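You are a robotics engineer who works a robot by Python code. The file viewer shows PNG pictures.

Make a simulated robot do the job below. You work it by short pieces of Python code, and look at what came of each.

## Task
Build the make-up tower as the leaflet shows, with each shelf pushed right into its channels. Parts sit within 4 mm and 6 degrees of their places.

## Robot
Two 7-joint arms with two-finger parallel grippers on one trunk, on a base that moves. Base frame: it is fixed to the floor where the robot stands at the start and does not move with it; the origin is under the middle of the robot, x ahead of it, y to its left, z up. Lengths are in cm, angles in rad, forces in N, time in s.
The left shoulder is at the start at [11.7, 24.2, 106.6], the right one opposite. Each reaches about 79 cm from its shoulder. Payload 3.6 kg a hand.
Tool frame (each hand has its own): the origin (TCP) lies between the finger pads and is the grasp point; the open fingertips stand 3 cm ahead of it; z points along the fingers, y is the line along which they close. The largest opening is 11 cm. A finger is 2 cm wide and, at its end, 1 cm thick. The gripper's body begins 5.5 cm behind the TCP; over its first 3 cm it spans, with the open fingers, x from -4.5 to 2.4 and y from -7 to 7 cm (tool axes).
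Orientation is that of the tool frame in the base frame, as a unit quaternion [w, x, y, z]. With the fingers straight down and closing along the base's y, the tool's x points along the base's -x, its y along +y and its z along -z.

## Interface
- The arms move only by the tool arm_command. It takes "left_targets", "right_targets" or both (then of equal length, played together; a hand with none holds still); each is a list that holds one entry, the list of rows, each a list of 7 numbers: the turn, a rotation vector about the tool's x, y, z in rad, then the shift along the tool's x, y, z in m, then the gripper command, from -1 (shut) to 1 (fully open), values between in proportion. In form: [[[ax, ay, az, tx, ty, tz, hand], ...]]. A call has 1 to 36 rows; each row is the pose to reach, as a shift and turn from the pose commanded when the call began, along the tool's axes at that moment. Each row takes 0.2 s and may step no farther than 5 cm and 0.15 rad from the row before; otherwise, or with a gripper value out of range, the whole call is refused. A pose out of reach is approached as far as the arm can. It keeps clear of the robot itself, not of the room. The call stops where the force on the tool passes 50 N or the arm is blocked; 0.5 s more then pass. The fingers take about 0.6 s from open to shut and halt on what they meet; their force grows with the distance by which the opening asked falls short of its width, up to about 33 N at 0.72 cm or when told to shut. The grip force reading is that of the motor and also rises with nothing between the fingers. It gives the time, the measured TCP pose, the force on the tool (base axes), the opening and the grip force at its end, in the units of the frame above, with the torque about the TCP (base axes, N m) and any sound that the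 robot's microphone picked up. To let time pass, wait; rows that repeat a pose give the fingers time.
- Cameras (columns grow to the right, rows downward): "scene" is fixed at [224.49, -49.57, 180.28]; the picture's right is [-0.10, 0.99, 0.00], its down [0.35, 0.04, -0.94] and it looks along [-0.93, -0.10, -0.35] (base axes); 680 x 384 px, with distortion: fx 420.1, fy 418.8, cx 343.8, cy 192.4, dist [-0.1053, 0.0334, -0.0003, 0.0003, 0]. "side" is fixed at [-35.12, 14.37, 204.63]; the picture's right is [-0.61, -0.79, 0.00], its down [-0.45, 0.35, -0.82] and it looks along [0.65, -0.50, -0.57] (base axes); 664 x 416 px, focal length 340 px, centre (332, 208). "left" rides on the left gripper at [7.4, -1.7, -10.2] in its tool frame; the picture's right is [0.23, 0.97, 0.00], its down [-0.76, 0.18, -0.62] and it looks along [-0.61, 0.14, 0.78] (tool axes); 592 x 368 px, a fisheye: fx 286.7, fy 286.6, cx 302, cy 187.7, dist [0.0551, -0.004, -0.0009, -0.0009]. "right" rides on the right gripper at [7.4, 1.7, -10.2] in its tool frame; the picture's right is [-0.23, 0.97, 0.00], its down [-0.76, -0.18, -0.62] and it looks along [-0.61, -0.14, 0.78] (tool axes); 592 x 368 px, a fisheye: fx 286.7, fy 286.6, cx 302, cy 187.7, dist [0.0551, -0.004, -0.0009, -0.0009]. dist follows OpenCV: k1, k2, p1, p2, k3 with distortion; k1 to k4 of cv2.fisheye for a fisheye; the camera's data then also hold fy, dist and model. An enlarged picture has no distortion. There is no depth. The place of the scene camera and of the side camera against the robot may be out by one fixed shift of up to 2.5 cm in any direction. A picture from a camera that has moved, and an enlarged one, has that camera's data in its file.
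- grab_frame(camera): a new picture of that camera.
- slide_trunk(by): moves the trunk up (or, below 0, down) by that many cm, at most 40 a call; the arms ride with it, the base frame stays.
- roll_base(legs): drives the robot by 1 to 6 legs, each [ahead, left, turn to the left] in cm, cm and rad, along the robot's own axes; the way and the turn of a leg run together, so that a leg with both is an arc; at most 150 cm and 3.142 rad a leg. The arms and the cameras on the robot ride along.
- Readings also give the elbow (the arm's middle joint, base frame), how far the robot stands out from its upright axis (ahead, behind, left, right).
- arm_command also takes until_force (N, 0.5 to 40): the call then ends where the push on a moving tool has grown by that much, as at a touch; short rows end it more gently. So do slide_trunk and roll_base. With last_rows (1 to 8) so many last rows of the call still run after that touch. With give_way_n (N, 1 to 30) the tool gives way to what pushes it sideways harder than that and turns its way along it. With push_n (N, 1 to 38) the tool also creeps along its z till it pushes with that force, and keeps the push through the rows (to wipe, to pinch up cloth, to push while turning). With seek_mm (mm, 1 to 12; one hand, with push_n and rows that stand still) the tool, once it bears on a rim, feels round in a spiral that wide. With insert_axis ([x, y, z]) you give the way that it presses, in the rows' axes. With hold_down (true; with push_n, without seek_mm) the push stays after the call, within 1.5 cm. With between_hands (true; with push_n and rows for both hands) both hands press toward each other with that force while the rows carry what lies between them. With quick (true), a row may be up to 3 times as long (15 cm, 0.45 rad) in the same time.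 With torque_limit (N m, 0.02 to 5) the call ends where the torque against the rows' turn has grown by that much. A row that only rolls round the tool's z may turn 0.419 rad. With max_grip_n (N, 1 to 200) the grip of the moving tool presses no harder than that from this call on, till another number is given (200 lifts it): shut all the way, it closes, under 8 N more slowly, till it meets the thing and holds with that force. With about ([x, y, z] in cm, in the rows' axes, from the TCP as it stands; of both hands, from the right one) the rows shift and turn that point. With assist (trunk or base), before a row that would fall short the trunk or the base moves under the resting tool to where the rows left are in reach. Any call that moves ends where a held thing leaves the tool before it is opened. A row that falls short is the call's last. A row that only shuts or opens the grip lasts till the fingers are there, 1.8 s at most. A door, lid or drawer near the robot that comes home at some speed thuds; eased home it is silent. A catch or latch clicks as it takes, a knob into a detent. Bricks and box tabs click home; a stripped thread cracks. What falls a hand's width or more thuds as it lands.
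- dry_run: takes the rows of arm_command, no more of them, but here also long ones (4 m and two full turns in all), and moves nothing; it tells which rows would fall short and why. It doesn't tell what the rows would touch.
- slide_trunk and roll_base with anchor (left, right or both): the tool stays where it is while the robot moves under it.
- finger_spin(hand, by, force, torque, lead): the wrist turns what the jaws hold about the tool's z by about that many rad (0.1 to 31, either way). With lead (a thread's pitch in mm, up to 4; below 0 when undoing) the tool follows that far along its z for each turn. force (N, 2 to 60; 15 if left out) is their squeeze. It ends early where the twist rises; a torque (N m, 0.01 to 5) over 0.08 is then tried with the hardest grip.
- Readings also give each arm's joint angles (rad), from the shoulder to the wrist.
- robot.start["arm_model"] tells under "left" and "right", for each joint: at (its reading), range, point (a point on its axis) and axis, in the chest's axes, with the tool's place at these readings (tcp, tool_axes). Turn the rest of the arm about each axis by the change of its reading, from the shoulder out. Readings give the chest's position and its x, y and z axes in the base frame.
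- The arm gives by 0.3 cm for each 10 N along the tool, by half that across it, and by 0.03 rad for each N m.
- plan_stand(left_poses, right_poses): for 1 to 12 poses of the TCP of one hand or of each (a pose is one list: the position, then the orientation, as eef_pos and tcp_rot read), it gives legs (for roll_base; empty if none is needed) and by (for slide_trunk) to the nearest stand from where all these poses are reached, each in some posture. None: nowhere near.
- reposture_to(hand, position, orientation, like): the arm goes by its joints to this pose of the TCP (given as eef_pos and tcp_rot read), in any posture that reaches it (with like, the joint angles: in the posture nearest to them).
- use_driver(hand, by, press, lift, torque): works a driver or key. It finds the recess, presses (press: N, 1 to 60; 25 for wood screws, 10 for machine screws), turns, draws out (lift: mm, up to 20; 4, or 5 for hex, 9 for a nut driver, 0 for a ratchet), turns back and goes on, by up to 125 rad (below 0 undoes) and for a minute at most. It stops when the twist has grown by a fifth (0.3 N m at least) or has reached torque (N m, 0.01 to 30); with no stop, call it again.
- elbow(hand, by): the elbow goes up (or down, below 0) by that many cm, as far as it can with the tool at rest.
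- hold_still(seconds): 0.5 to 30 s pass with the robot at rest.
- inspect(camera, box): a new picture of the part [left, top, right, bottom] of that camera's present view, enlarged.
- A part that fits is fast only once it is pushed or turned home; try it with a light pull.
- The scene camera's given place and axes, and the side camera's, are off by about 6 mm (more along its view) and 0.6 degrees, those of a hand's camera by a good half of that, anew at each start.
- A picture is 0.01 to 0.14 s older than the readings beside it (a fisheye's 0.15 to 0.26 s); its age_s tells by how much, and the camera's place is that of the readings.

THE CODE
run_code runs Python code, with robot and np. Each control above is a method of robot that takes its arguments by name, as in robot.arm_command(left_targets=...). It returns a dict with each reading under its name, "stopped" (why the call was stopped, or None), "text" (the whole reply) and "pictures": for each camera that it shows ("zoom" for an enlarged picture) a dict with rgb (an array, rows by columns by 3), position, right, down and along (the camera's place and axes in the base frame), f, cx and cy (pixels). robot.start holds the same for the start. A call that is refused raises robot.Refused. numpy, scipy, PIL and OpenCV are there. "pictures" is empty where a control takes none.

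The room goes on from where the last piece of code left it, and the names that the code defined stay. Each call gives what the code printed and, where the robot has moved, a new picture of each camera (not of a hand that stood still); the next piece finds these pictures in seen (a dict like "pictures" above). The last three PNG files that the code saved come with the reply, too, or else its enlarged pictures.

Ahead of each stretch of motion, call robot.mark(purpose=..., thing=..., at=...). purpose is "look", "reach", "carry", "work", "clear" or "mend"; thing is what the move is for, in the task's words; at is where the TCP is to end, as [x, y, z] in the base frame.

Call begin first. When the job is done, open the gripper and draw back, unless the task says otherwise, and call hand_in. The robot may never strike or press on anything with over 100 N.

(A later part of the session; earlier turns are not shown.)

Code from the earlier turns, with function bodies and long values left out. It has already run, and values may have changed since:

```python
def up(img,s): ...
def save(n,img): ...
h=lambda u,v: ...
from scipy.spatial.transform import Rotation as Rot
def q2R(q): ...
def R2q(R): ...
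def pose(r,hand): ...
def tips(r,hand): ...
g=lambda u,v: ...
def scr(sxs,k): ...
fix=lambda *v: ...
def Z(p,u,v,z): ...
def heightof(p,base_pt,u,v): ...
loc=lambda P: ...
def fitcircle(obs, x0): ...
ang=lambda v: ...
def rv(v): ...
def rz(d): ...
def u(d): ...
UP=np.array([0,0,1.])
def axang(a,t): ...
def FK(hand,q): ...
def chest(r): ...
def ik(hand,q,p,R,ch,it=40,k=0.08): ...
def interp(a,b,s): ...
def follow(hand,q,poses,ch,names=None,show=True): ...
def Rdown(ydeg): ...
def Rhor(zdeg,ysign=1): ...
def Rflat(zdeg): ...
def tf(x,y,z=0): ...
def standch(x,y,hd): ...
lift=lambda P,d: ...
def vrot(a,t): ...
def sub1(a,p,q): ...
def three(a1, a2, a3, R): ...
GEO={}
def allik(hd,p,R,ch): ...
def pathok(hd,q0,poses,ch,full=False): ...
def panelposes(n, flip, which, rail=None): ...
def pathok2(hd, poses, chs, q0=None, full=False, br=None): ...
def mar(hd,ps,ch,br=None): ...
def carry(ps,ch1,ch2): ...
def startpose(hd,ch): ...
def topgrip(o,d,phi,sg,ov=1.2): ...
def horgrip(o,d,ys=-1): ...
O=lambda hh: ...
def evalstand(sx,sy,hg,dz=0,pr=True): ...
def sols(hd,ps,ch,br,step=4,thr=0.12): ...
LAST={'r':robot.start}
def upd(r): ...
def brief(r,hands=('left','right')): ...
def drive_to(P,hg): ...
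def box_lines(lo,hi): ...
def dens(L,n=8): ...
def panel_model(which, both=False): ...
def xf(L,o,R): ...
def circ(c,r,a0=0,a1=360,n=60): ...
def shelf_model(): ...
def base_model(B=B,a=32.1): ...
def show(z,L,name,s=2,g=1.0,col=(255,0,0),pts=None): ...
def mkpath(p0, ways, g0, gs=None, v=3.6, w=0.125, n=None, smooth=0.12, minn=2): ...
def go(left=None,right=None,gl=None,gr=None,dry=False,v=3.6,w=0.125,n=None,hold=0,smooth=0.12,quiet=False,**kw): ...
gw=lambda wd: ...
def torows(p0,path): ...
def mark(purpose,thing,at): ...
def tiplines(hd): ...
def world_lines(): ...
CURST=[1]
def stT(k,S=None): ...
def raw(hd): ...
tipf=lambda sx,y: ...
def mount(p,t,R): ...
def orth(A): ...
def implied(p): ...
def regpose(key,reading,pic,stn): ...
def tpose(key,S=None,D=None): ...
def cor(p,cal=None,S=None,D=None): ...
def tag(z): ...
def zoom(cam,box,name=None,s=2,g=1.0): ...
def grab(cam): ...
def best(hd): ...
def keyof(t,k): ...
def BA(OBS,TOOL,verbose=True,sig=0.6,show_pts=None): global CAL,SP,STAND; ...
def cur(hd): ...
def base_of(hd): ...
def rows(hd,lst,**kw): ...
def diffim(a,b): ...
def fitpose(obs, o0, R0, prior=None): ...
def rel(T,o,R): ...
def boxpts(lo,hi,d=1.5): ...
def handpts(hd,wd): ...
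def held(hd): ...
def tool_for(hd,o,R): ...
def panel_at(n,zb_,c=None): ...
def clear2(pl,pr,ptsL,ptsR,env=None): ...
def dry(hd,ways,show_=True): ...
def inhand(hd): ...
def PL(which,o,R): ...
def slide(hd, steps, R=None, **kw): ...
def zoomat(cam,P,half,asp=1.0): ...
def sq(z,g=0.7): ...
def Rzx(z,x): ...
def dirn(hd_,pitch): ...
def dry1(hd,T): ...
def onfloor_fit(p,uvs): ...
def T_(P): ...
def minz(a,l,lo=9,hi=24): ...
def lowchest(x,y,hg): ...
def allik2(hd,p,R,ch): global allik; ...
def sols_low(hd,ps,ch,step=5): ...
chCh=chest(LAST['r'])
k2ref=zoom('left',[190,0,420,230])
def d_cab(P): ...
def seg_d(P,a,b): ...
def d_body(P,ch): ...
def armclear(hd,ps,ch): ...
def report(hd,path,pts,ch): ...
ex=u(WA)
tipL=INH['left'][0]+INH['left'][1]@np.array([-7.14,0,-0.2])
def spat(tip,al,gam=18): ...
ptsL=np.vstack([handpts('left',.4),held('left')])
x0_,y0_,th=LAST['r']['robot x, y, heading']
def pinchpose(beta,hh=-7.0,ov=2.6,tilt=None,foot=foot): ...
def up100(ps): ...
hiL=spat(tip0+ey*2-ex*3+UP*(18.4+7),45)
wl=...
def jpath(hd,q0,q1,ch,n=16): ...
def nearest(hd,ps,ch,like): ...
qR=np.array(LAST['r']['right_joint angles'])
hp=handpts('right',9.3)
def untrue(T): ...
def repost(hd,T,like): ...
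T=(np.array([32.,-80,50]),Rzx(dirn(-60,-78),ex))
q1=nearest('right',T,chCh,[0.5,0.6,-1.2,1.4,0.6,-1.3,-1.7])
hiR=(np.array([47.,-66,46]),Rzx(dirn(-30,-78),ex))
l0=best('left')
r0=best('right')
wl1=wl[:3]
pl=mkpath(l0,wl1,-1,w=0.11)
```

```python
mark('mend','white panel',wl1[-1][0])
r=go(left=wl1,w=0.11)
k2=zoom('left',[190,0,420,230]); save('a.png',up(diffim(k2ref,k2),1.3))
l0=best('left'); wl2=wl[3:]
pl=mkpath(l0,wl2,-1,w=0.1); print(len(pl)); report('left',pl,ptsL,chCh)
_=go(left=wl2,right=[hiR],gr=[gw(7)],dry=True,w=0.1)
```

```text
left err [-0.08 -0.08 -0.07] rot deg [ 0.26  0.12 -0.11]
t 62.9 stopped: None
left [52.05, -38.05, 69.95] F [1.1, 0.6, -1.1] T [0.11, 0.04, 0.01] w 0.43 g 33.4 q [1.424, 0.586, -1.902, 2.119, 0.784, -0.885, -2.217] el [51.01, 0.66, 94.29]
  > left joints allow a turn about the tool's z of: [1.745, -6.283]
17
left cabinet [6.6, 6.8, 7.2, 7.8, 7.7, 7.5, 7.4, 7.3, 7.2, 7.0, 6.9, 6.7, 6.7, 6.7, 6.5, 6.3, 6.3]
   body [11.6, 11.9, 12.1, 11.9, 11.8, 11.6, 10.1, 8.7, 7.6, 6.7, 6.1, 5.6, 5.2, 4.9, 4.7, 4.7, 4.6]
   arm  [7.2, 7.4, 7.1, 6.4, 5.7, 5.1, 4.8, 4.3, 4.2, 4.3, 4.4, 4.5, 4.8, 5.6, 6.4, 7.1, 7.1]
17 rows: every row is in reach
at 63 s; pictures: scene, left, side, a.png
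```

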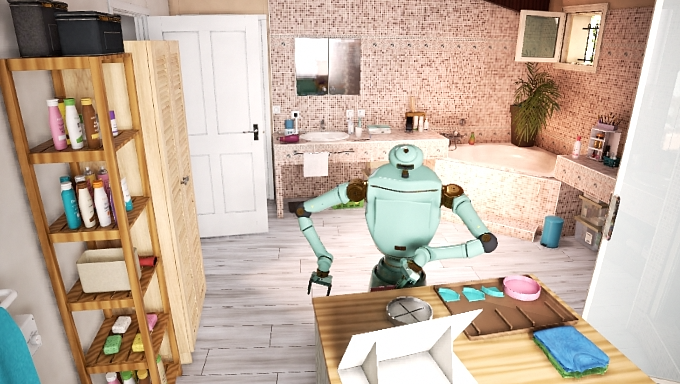

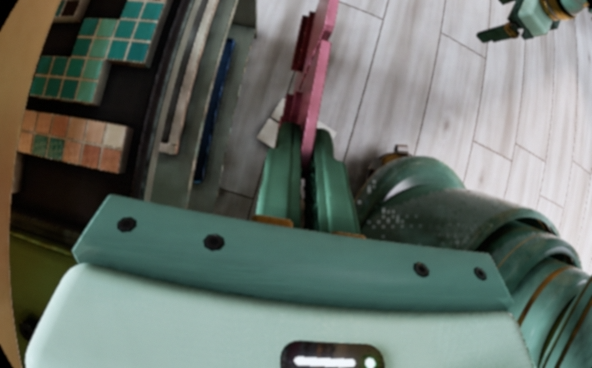

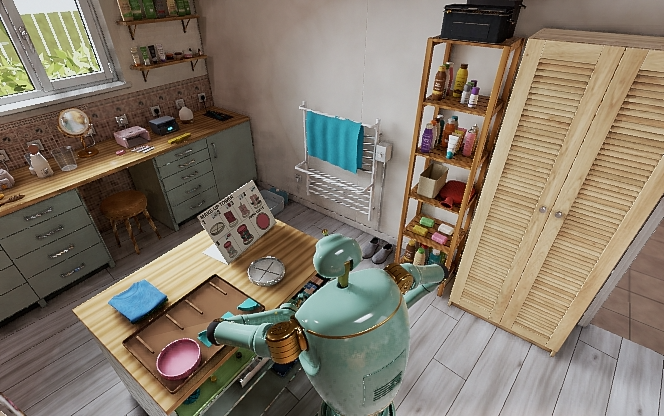

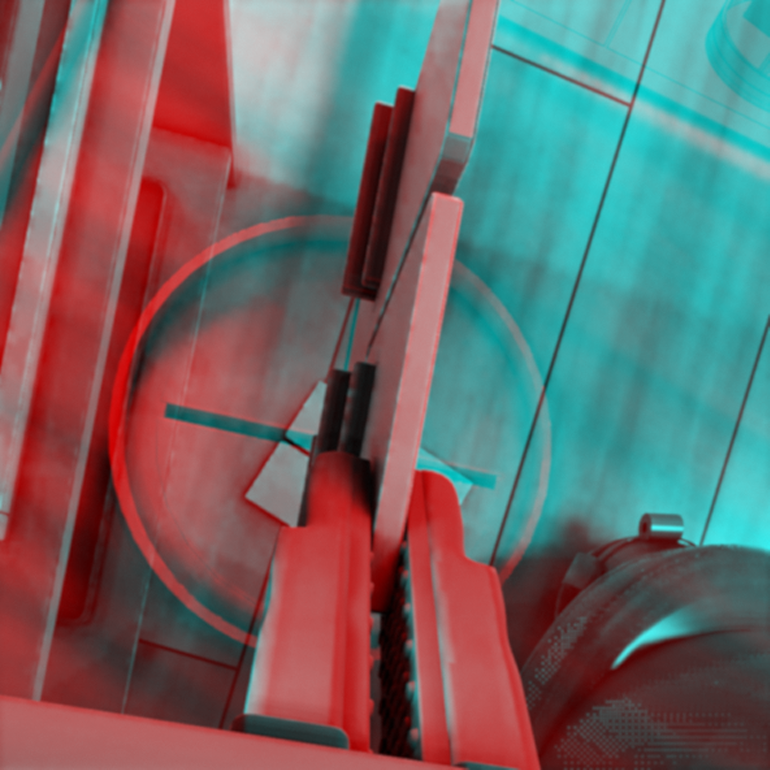

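```python
print(clear2(pl,mkpath(best('right'),[hiR],0,n=len(pl)),ptsL,handpts('right',9))[:,0].round(0))
mark('mend','white panel',hiL[0])
r=go(left=wl2,right=[hiR],gr=[gw(7)],w=0.1)
print(d_cab(np.array(r['left_elbow'])),d_cab(np.array(r['right_elbow'])))
```

```text
[30. 29. 28. 27. 26. 25. 25. 24. 24. 24. 23. 23. 23. 23. 24. 24. 24.]
left err [ 0.06 -0.03  0.1 ] rot deg [-0.07 -0.07  0.01]
right err [0.02 0.1  0.09] rot deg [-0.12 -0.1   0.16]
t 66.8 stopped: None
left [43.22, -26.71, 41.3] F [0.5, 0.1, -0.5] T [0.1, 0.06, -0.03] w 0.43 g 32.8 q [0.438, 0.534, -1.421, 1.108, 0.182, 0.225, -1.791] el [31.32, 0.09, 78.81]
right [47.01, -65.95, 46.12] F [0.0, 0.4, -0.4] T [-0.03, 0.0, 0.0] w 7.01 g 0.0 q [0.536, 0.737, -1.246, 1.543, 0.625, -1.134, -1.731] el [28.19, -80.68, 82.59]
  > left joints allow a turn about the tool's z of: [2.094, -5.585]
  > right joints allow a turn about the tool's z of: [4.014, -2.094]
21.404991341327435 47.61896985380367
at 67 s; pictures: scene, right, left, side
```

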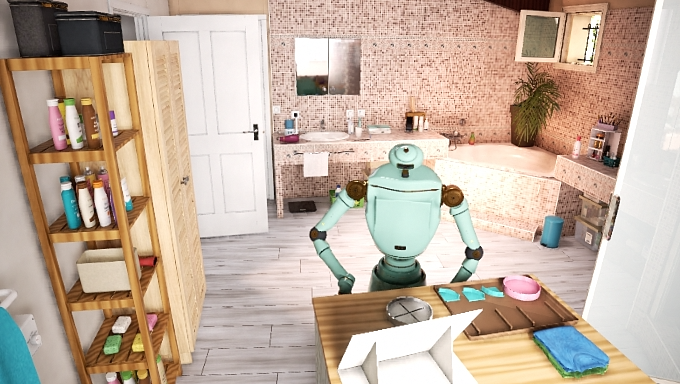

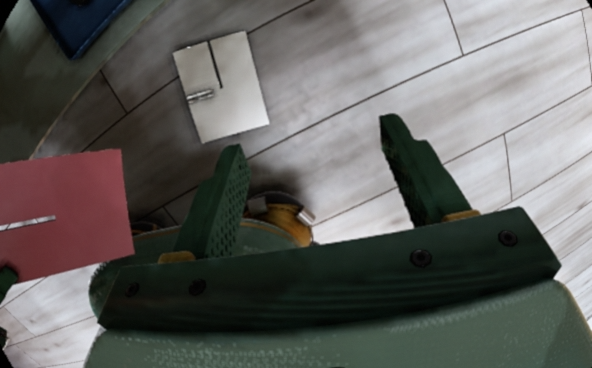

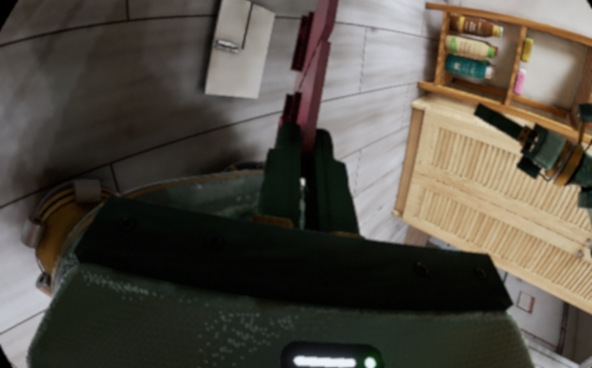

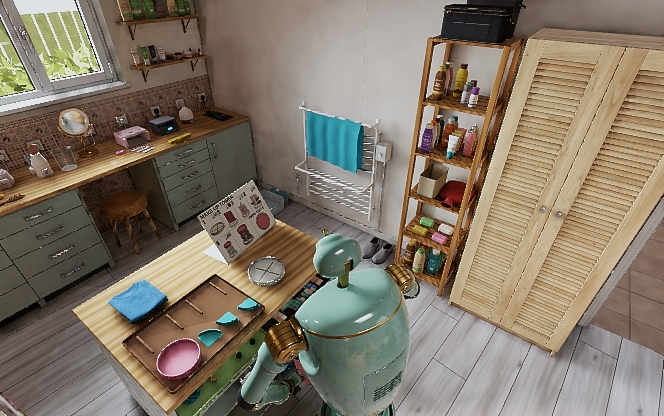

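```python
mark('mend','white panel',hiL[0]-UP*18.4)
r=upd(robot.slide_trunk(by=-18.4)); brief(r); print(r['trunk travel left (down, up)'],r['chest position'],r['chest axes'])
chC=chest(r); sh=chC[0]+chC[1]@GEO['left'][1][1]; print('left shoulder',sh,'right',chC[0]+chC[1]@GEO['right'][1][1])
T=best('left'); print('tip',T[0]+T[1]@tipL)
def white_floor_lines(c=c): return [dens(c+c[:1])]
L=white_floor_lines()+PL('pink',*inhand('left'))
m1=zoom('right',[60,0,330,220]); show(m1,L,'a.png',g=0.7)
m2=zoom('left',[170,0,400,200]); show(m2,L,'b.png',g=0.6)
```

```text
t 69.5 stopped: None
left [43.93, -26.17, 23.12] F [13.1, 10.9, 3.3] T [-0.65, 0.45, 1.41] w 2.8 g 33.1 q [0.321, 0.525, -0.998, 1.22, -0.438, 0.243, -1.496] el [30.48, 0.44, 60.15]
right [47.14, -66.01, 27.75] F [-0.7, -0.8, -0.4] T [-0.03, 0.01, -0.01] w 7.01 g 0.0 q [0.569, 0.812, -1.187, 1.719, 0.433, -1.168, -1.597] el [30.87, -82.84, 64.68]
[0.0, 76.3] [30.56, -37.45, 88.92] [[0.8559, -0.0592, -0.5138], [0.0689, 0.9976, -0.0002], [0.5126, -0.0352, 0.8579]]
left shoulder [ 33.88 -13.44  87.93] right [ 30.56 -61.67  87.95]
tip [ 50.46 -42.77   7.7 ]
at 70 s; pictures: scene, right, left, side, a.png, b.png
```

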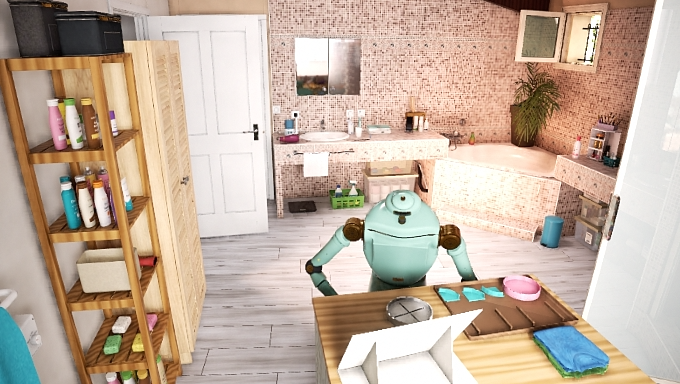

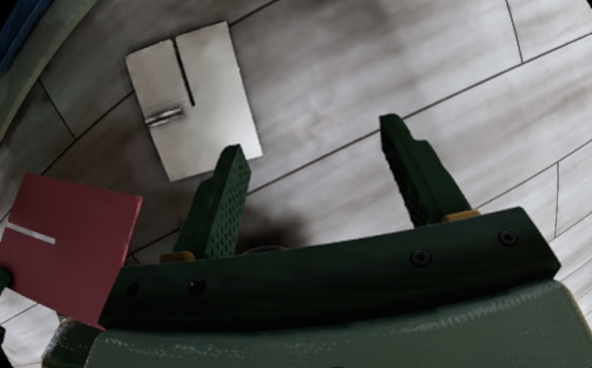

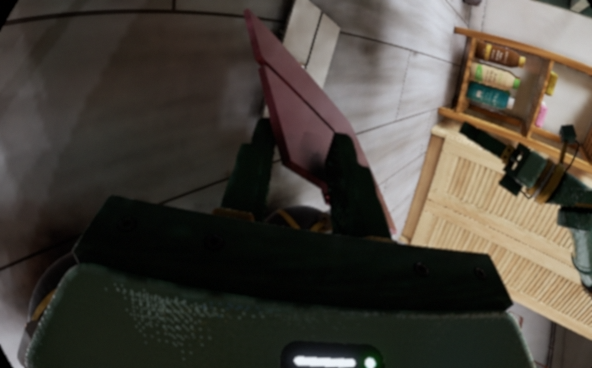

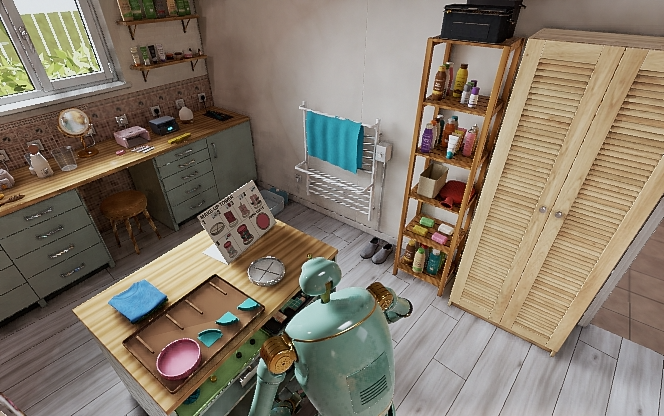

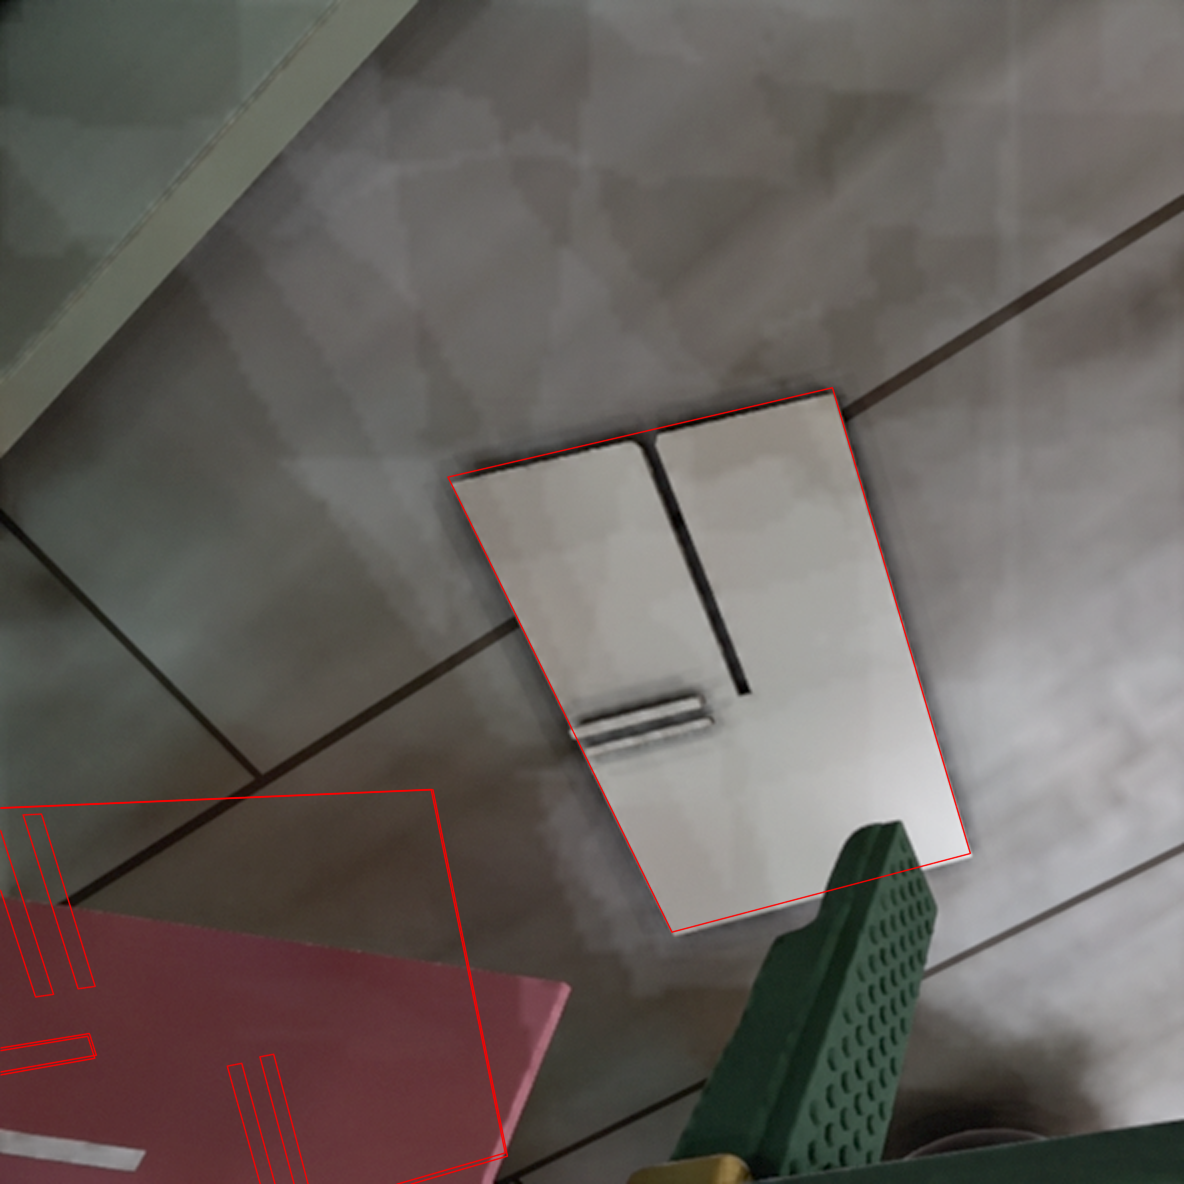

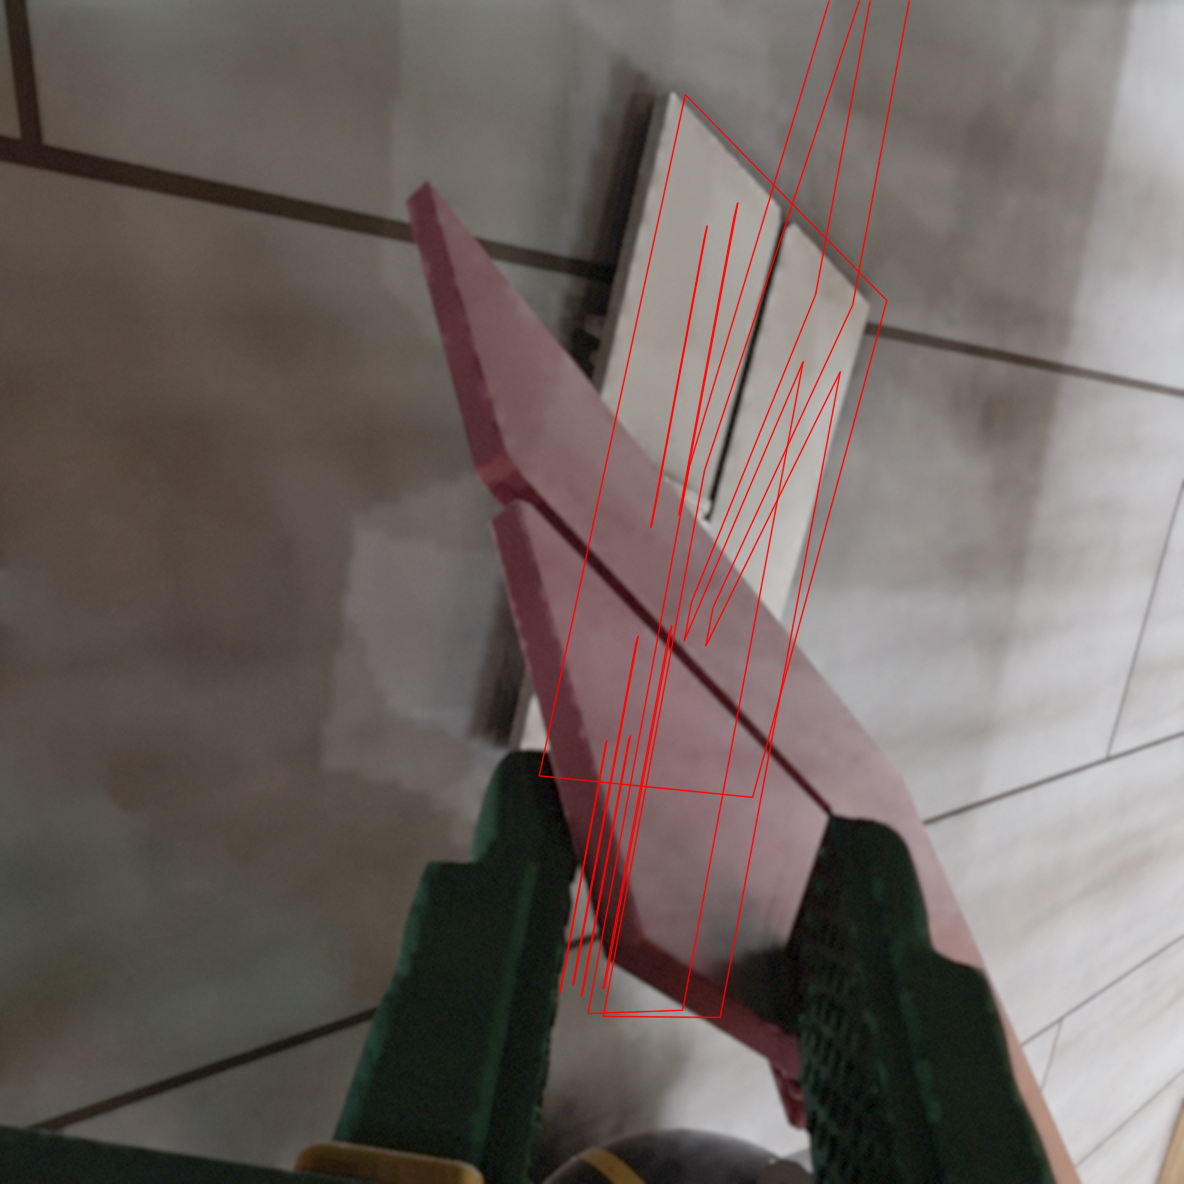

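```python
m3=zoom('right',[0,150,200,368]); show(m3,[],'a.png',g=0.55)
m4=zoom('left',[240,100,440,260]); show(m4,[],'b.png',g=0.55)
m5=zoomat('side',np.array([38.,-32,15]),30,1.5); show(m5,[],'c.png',g=0.6)
```

```text
at 70 s; pictures: a.png, b.png, c.png
```

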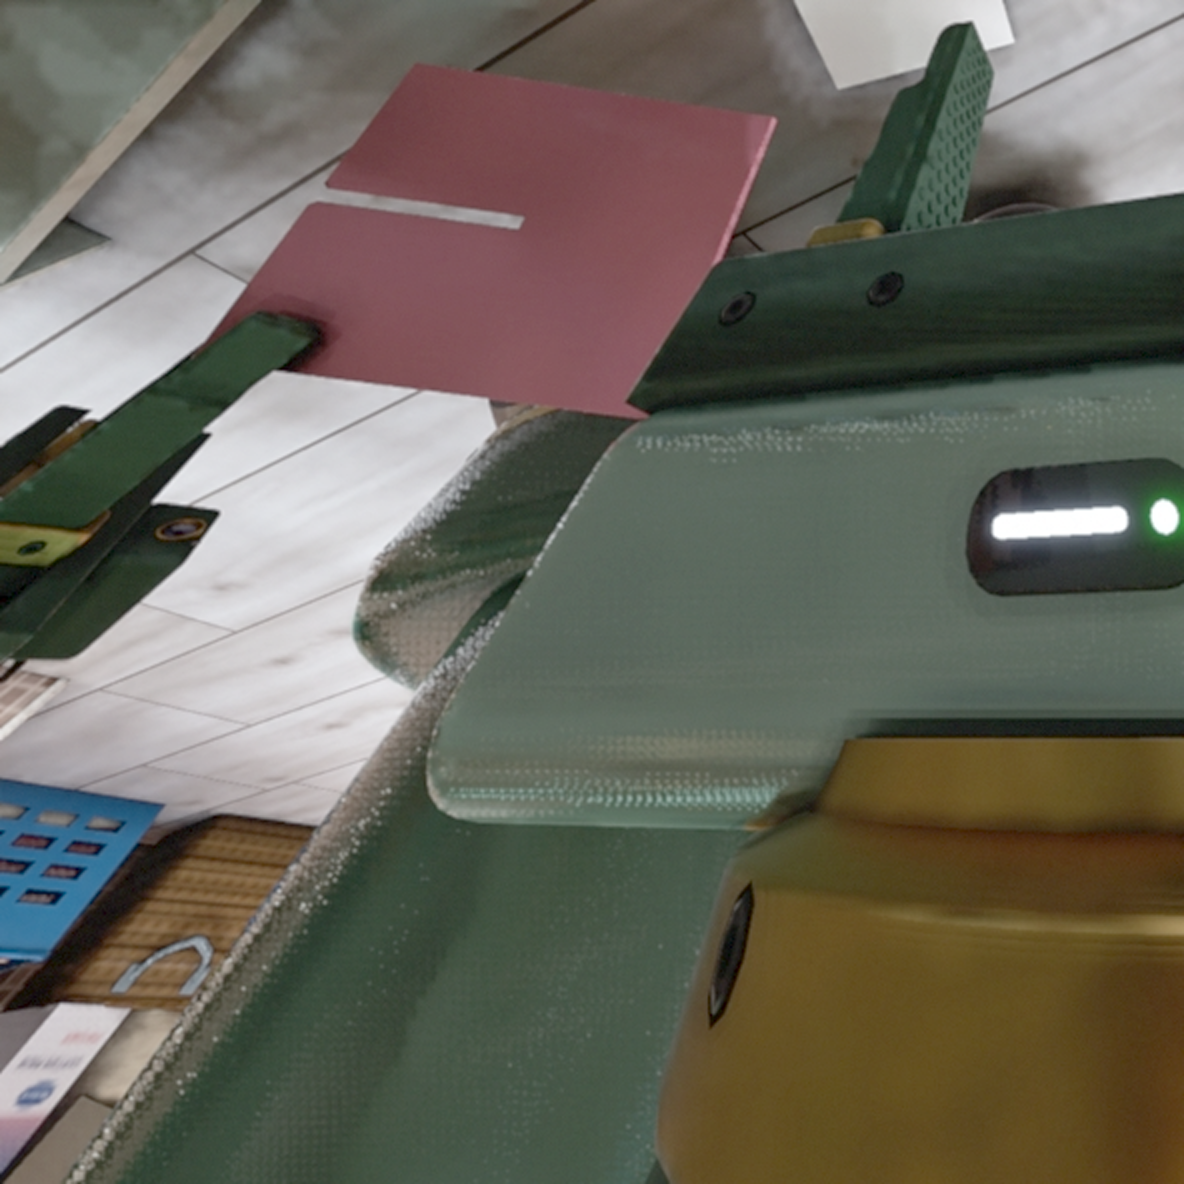

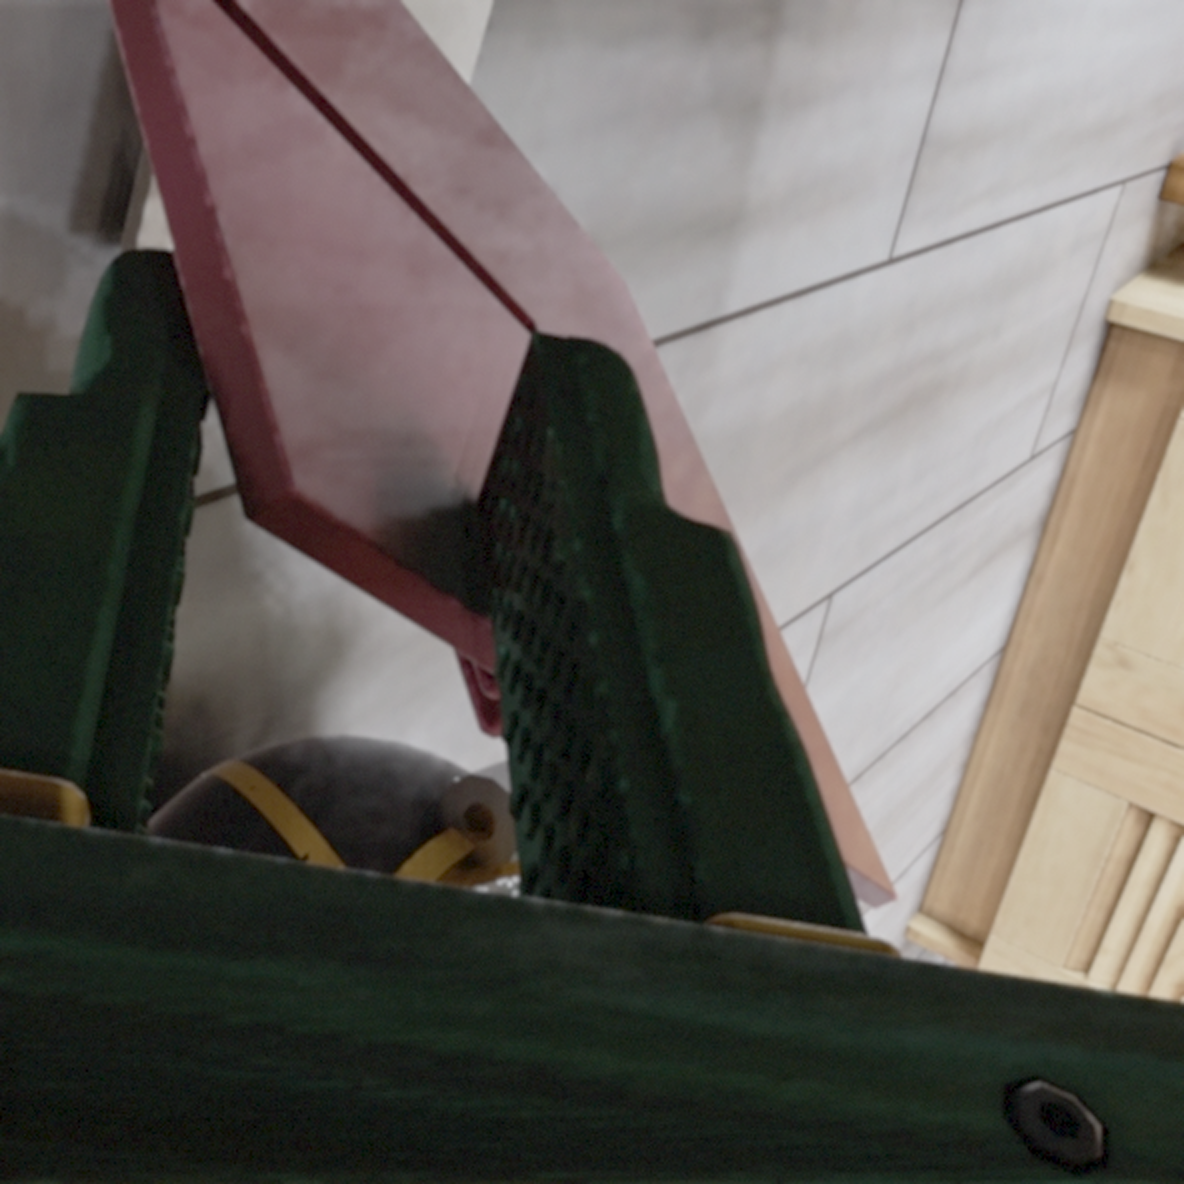

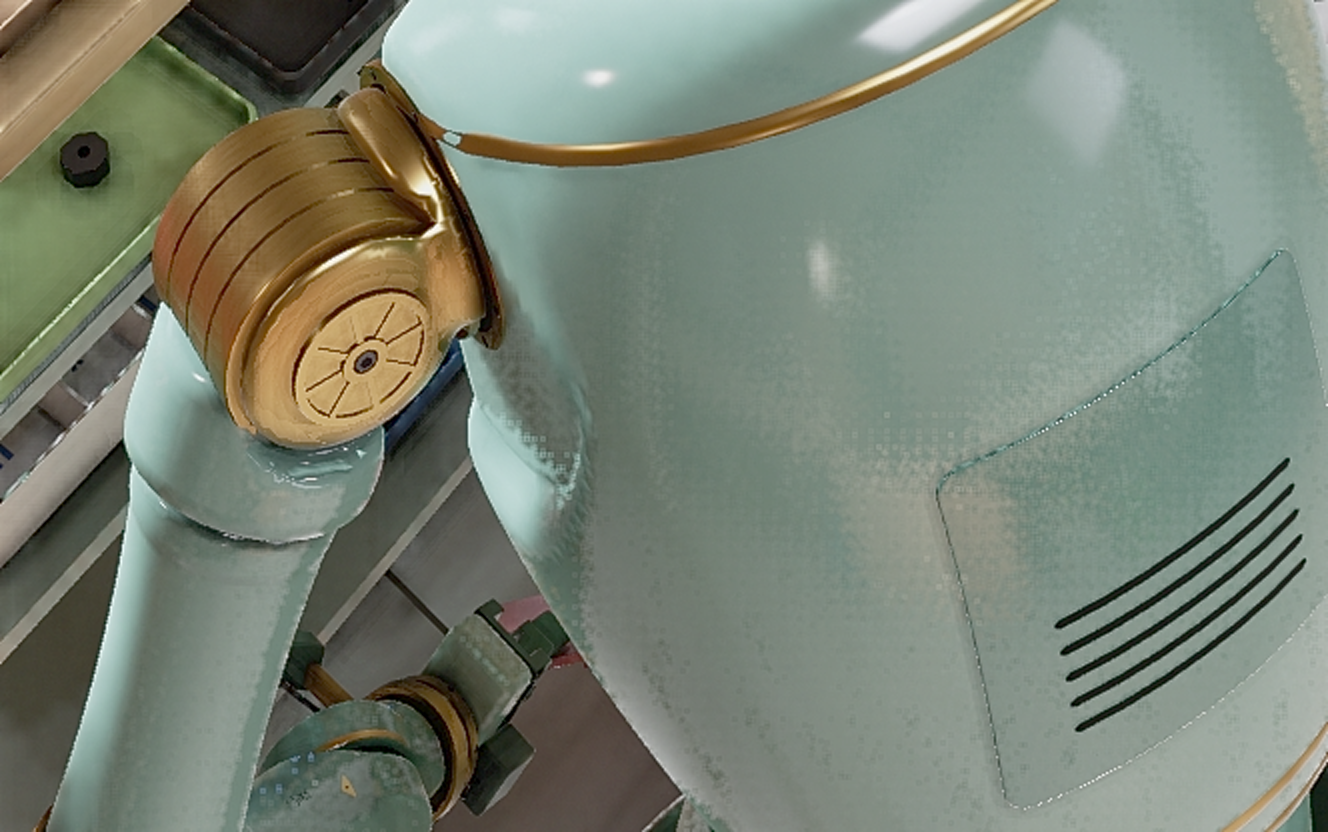

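```python
zb_=-0.43
ob=[(m3,h(415,65),(-7.14,18.95,zb_)),(m3,h(772,117),(-7.14,0,zb_)),(m3,h(523,216),(-.31,9.5,zb_)),(m3,h(520,228),(.31,9.5,zb_)),(m4,h(296,490),(7.14,18.95,zb_)),(m4,h(250,515),(7.14,18.95,0)),(m4,h(893,896),(7.14,0,zb_)),(m2,h(430,183),(-7.14,18.95,zb_))]
o0,R0=inhand('left'); T=best('left')
for sgn in(1,-1):
    Rt=rv(T[1][:,2]*0.8*sgn); o,R=fitpose(ob,T[0]+Rt@(o0-T[0]),Rt@R0)
    for l in[(7.14,18.95,-.2),(-7.14,18.95,-.2),(-7.14,0,-.2),(7.14,0,-.2)]:
        P=o+R@np.array(l); P0=o0+R0@np.array(l); print(l,P,'tool',T[1].T@(P-T[0]),'radius',np.hypot(P[0]-x0_,P[1]-y0_).round(1),'| before',P0,np.hypot(P0[0]-x0_,P0[1]-y0_).round(1))
print('rot',np.degrees(T[1].T@Rot.from_matrix(R@R0.T).as_rotvec()))
F=np.array(LAST['r']['left_wrist_force']); Tq=np.array(LAST['r']['left_torque']); Pc_=o+R@np.array([7.14,0,-.2]); print(F,Tq,np.cross((Pc_-T[0])/100,F))
```

```text
res [-0.07 -0.35  0.2   0.1   0.19 -0.08 -0.13 -0.02 -0.01  0.02  0.    0.03  0.05  0.01 -0.04  0.37]
(7.14, 18.95, -0.2) [ 44.24 -25.41  22.74] tool [ 0.52 -0.81 -0.16] radius 33.8 | before [ 43.66 -26.19  23.26] 33.0
(-7.14, 18.95, -0.2) [ 52.12 -30.2   11.84] tool [ 4.82 -5.48 12.63] radius 40.4 | before [ 57.04 -29.93  19.99] 45.3
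(-7.14, 0, -0.2) [ 43.68 -47.11  13.17] tool [-6.42  7.23 21.06] radius 33.3 | before [ 50.46 -42.77   7.7 ] 38.8
(7.14, 0, -0.2) [ 35.8  -42.32  24.07] tool [-10.73  11.9    8.27] radius 24.4 | before [ 37.07 -39.03  10.97] 25.0
res [-0.07 -0.35  0.2   0.1   0.19 -0.08 -0.13 -0.02 -0.01  0.02  0.    0.03  0.05  0.01 -0.04  0.37]
(7.14, 18.95, -0.2) [ 44.24 -25.41  22.74] tool [ 0.52 -0.81 -0.16] radius 33.8 | before [ 43.66 -26.19  23.26] 33.0
(-7.14, 18.95, -0.2) [ 52.12 -30.2   11.84] tool [ 4.82 -5.48 12.63] radius 40.4 | before [ 57.04 -29.93  19.99] 45.3
(-7.14, 0, -0.2) [ 43.68 -47.11  13.17] tool [-6.42  7.23 21.06] radius 33.3 | before [ 50.46 -42.77   7.7 ] 38.8
(7.14, 0, -0.2) [ 35.8  -42.32  24.07] tool [-10.73  11.9    8.27] radius 24.4 | before [ 37.07 -39.03  10.97] 25.0
rot [-11.28 -24.71 -47.44]
[13.1 10.9  3.3] [-0.65  0.45  1.41] [-0.64  0.39  1.24]
at 70 s; pictures: none, as the robot has not moved
```

```python
mark('mend','pink panel',best('left')[0]+UP*14)
r=slide('left',[UP*z for z in np.r_[0.2,np.arange(0.6,7.1,0.55)]])
m3=zoom('right',[0,150,200,368]); m4=zoom('left',[200,20,440,260]); save('a.png',np.hstack([sq(m3,.6),sq(m4,.6)]))
```

```text
t 72.5 stopped: None
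left [43.14, -26.81, 29.62] F [2.5, 0.5, -2.0] T [0.23, -0.25, 0.21] w 0.48 g 32.4 q [0.316, 0.714, -1.112, 1.609, -0.375, -0.052, -1.356] el [30.72, 5.13, 63.06]
  > left joints allow a turn about the tool's z of: [3.316, -6.283]
moved [-0.77 -0.68  6.46]
at 72 s; pictures: scene, left, side, a.png
```

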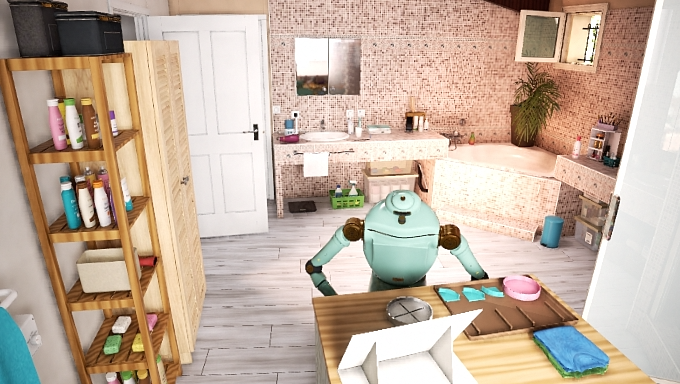

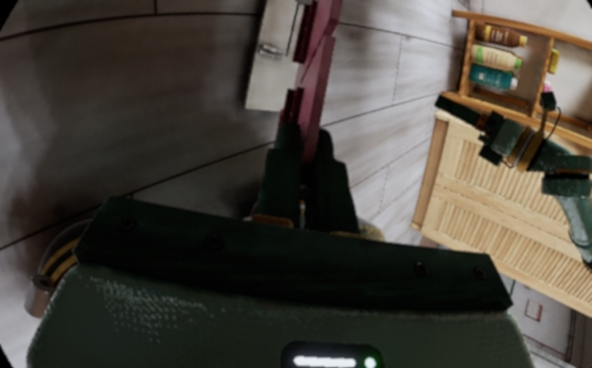

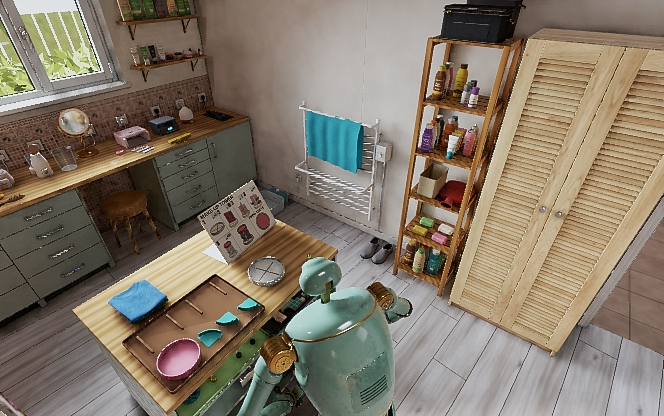

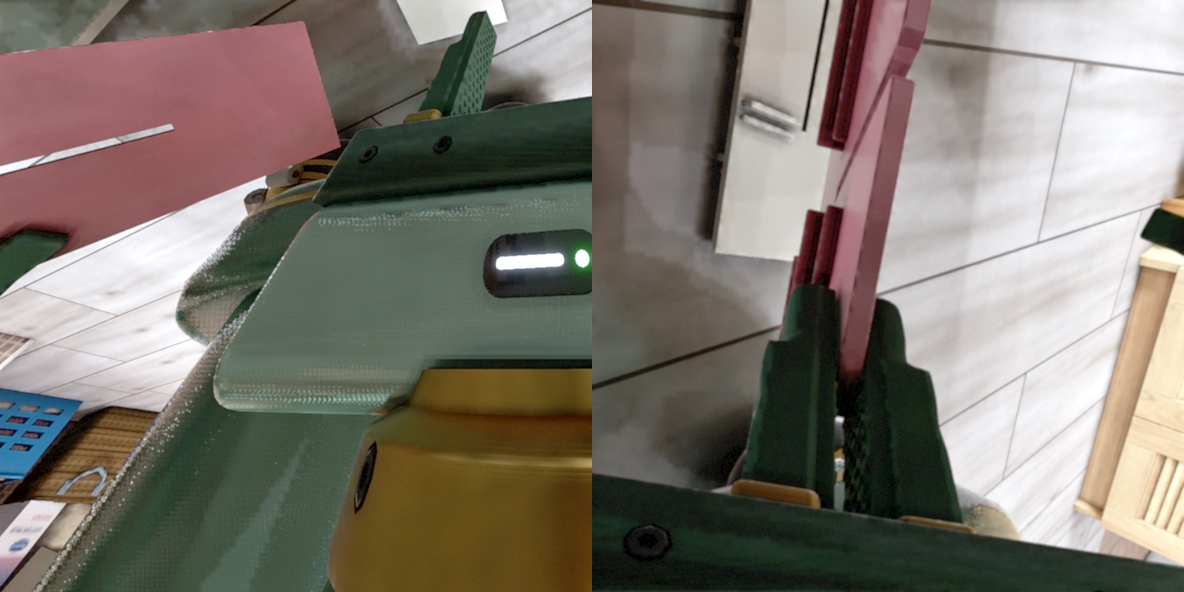

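```python
ob=[(m3,(305,21),(-7.14,0,zb_)),(m3,(171,125),(-.31,9.5,zb_)),(m3,(174,131),(.31,9.5,zb_)),(m3,(339,147),(7.14,0,zb_)),(m4,(913-592,83),(.5,18.95,zb_))]
o,R=fitpose(ob,*inhand('left'),prior=[1,1,1,.3,.3,.3]); T=best('left')
for l in[(7.14,18.95,-.2),(-7.14,18.95,-.2),(-7.14,0,-.2),(7.14,0,-.2)]:
    P=o+R@np.array(l); print(l,P,'tool',T[1].T@(P-T[0]),'radius',np.hypot(P[0]-x0_,P[1]-y0_).round(1),'cab',d_cab(P).round(1))
r=slide('left',[ex*x+UP*x*.2 for x in (.3,1,1.8,2.6,3.2,3.5)])
m3=zoom('right',[0,100,200,330]); m4=zoom('left',[190,0,420,230]); show(m3,[],'a.png',g=.55); show(m4,[],'b.png',g=.55)
```

```text
res [ 0.01  0.33 -0.02 -0.13 -0.01 -0.    0.02 -0.01 -0.    0.03]
(7.14, 18.95, -0.2) [ 42.91 -26.67  30.19] tool [ 0.06  0.3  -0.57] radius 32.2 cab 17.7
(-7.14, 18.95, -0.2) [ 56.39 -30.07  26.95] tool [11.76 -0.32  7.61] radius 44.6 cab 5.7
(-7.14, 0, -0.2) [ 50.19 -41.68  13.32] tool [ 0.88 -1.34 23.09] radius 38.4 cab 15.0
(7.14, 0, -0.2) [ 36.71 -38.29  16.56] tool [-10.82  -0.72  14.91] radius 24.6 cab 27.0
t 74.0 stopped: None
left [46.64, -27.24, 30.04] F [0.0, -0.1, -0.8] T [0.13, 0.08, -0.01] w 0.48 g 32.5 q [0.485, 0.745, -1.244, 1.613, -0.295, -0.077, -1.293] el [34.77, 5.72, 63.03]
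  > left joints allow a turn about the tool's z of: [3.491, -6.283]
moved [ 3.44 -0.37  0.49]
at 74 s; pictures: scene, left, side, a.png, b.png
```

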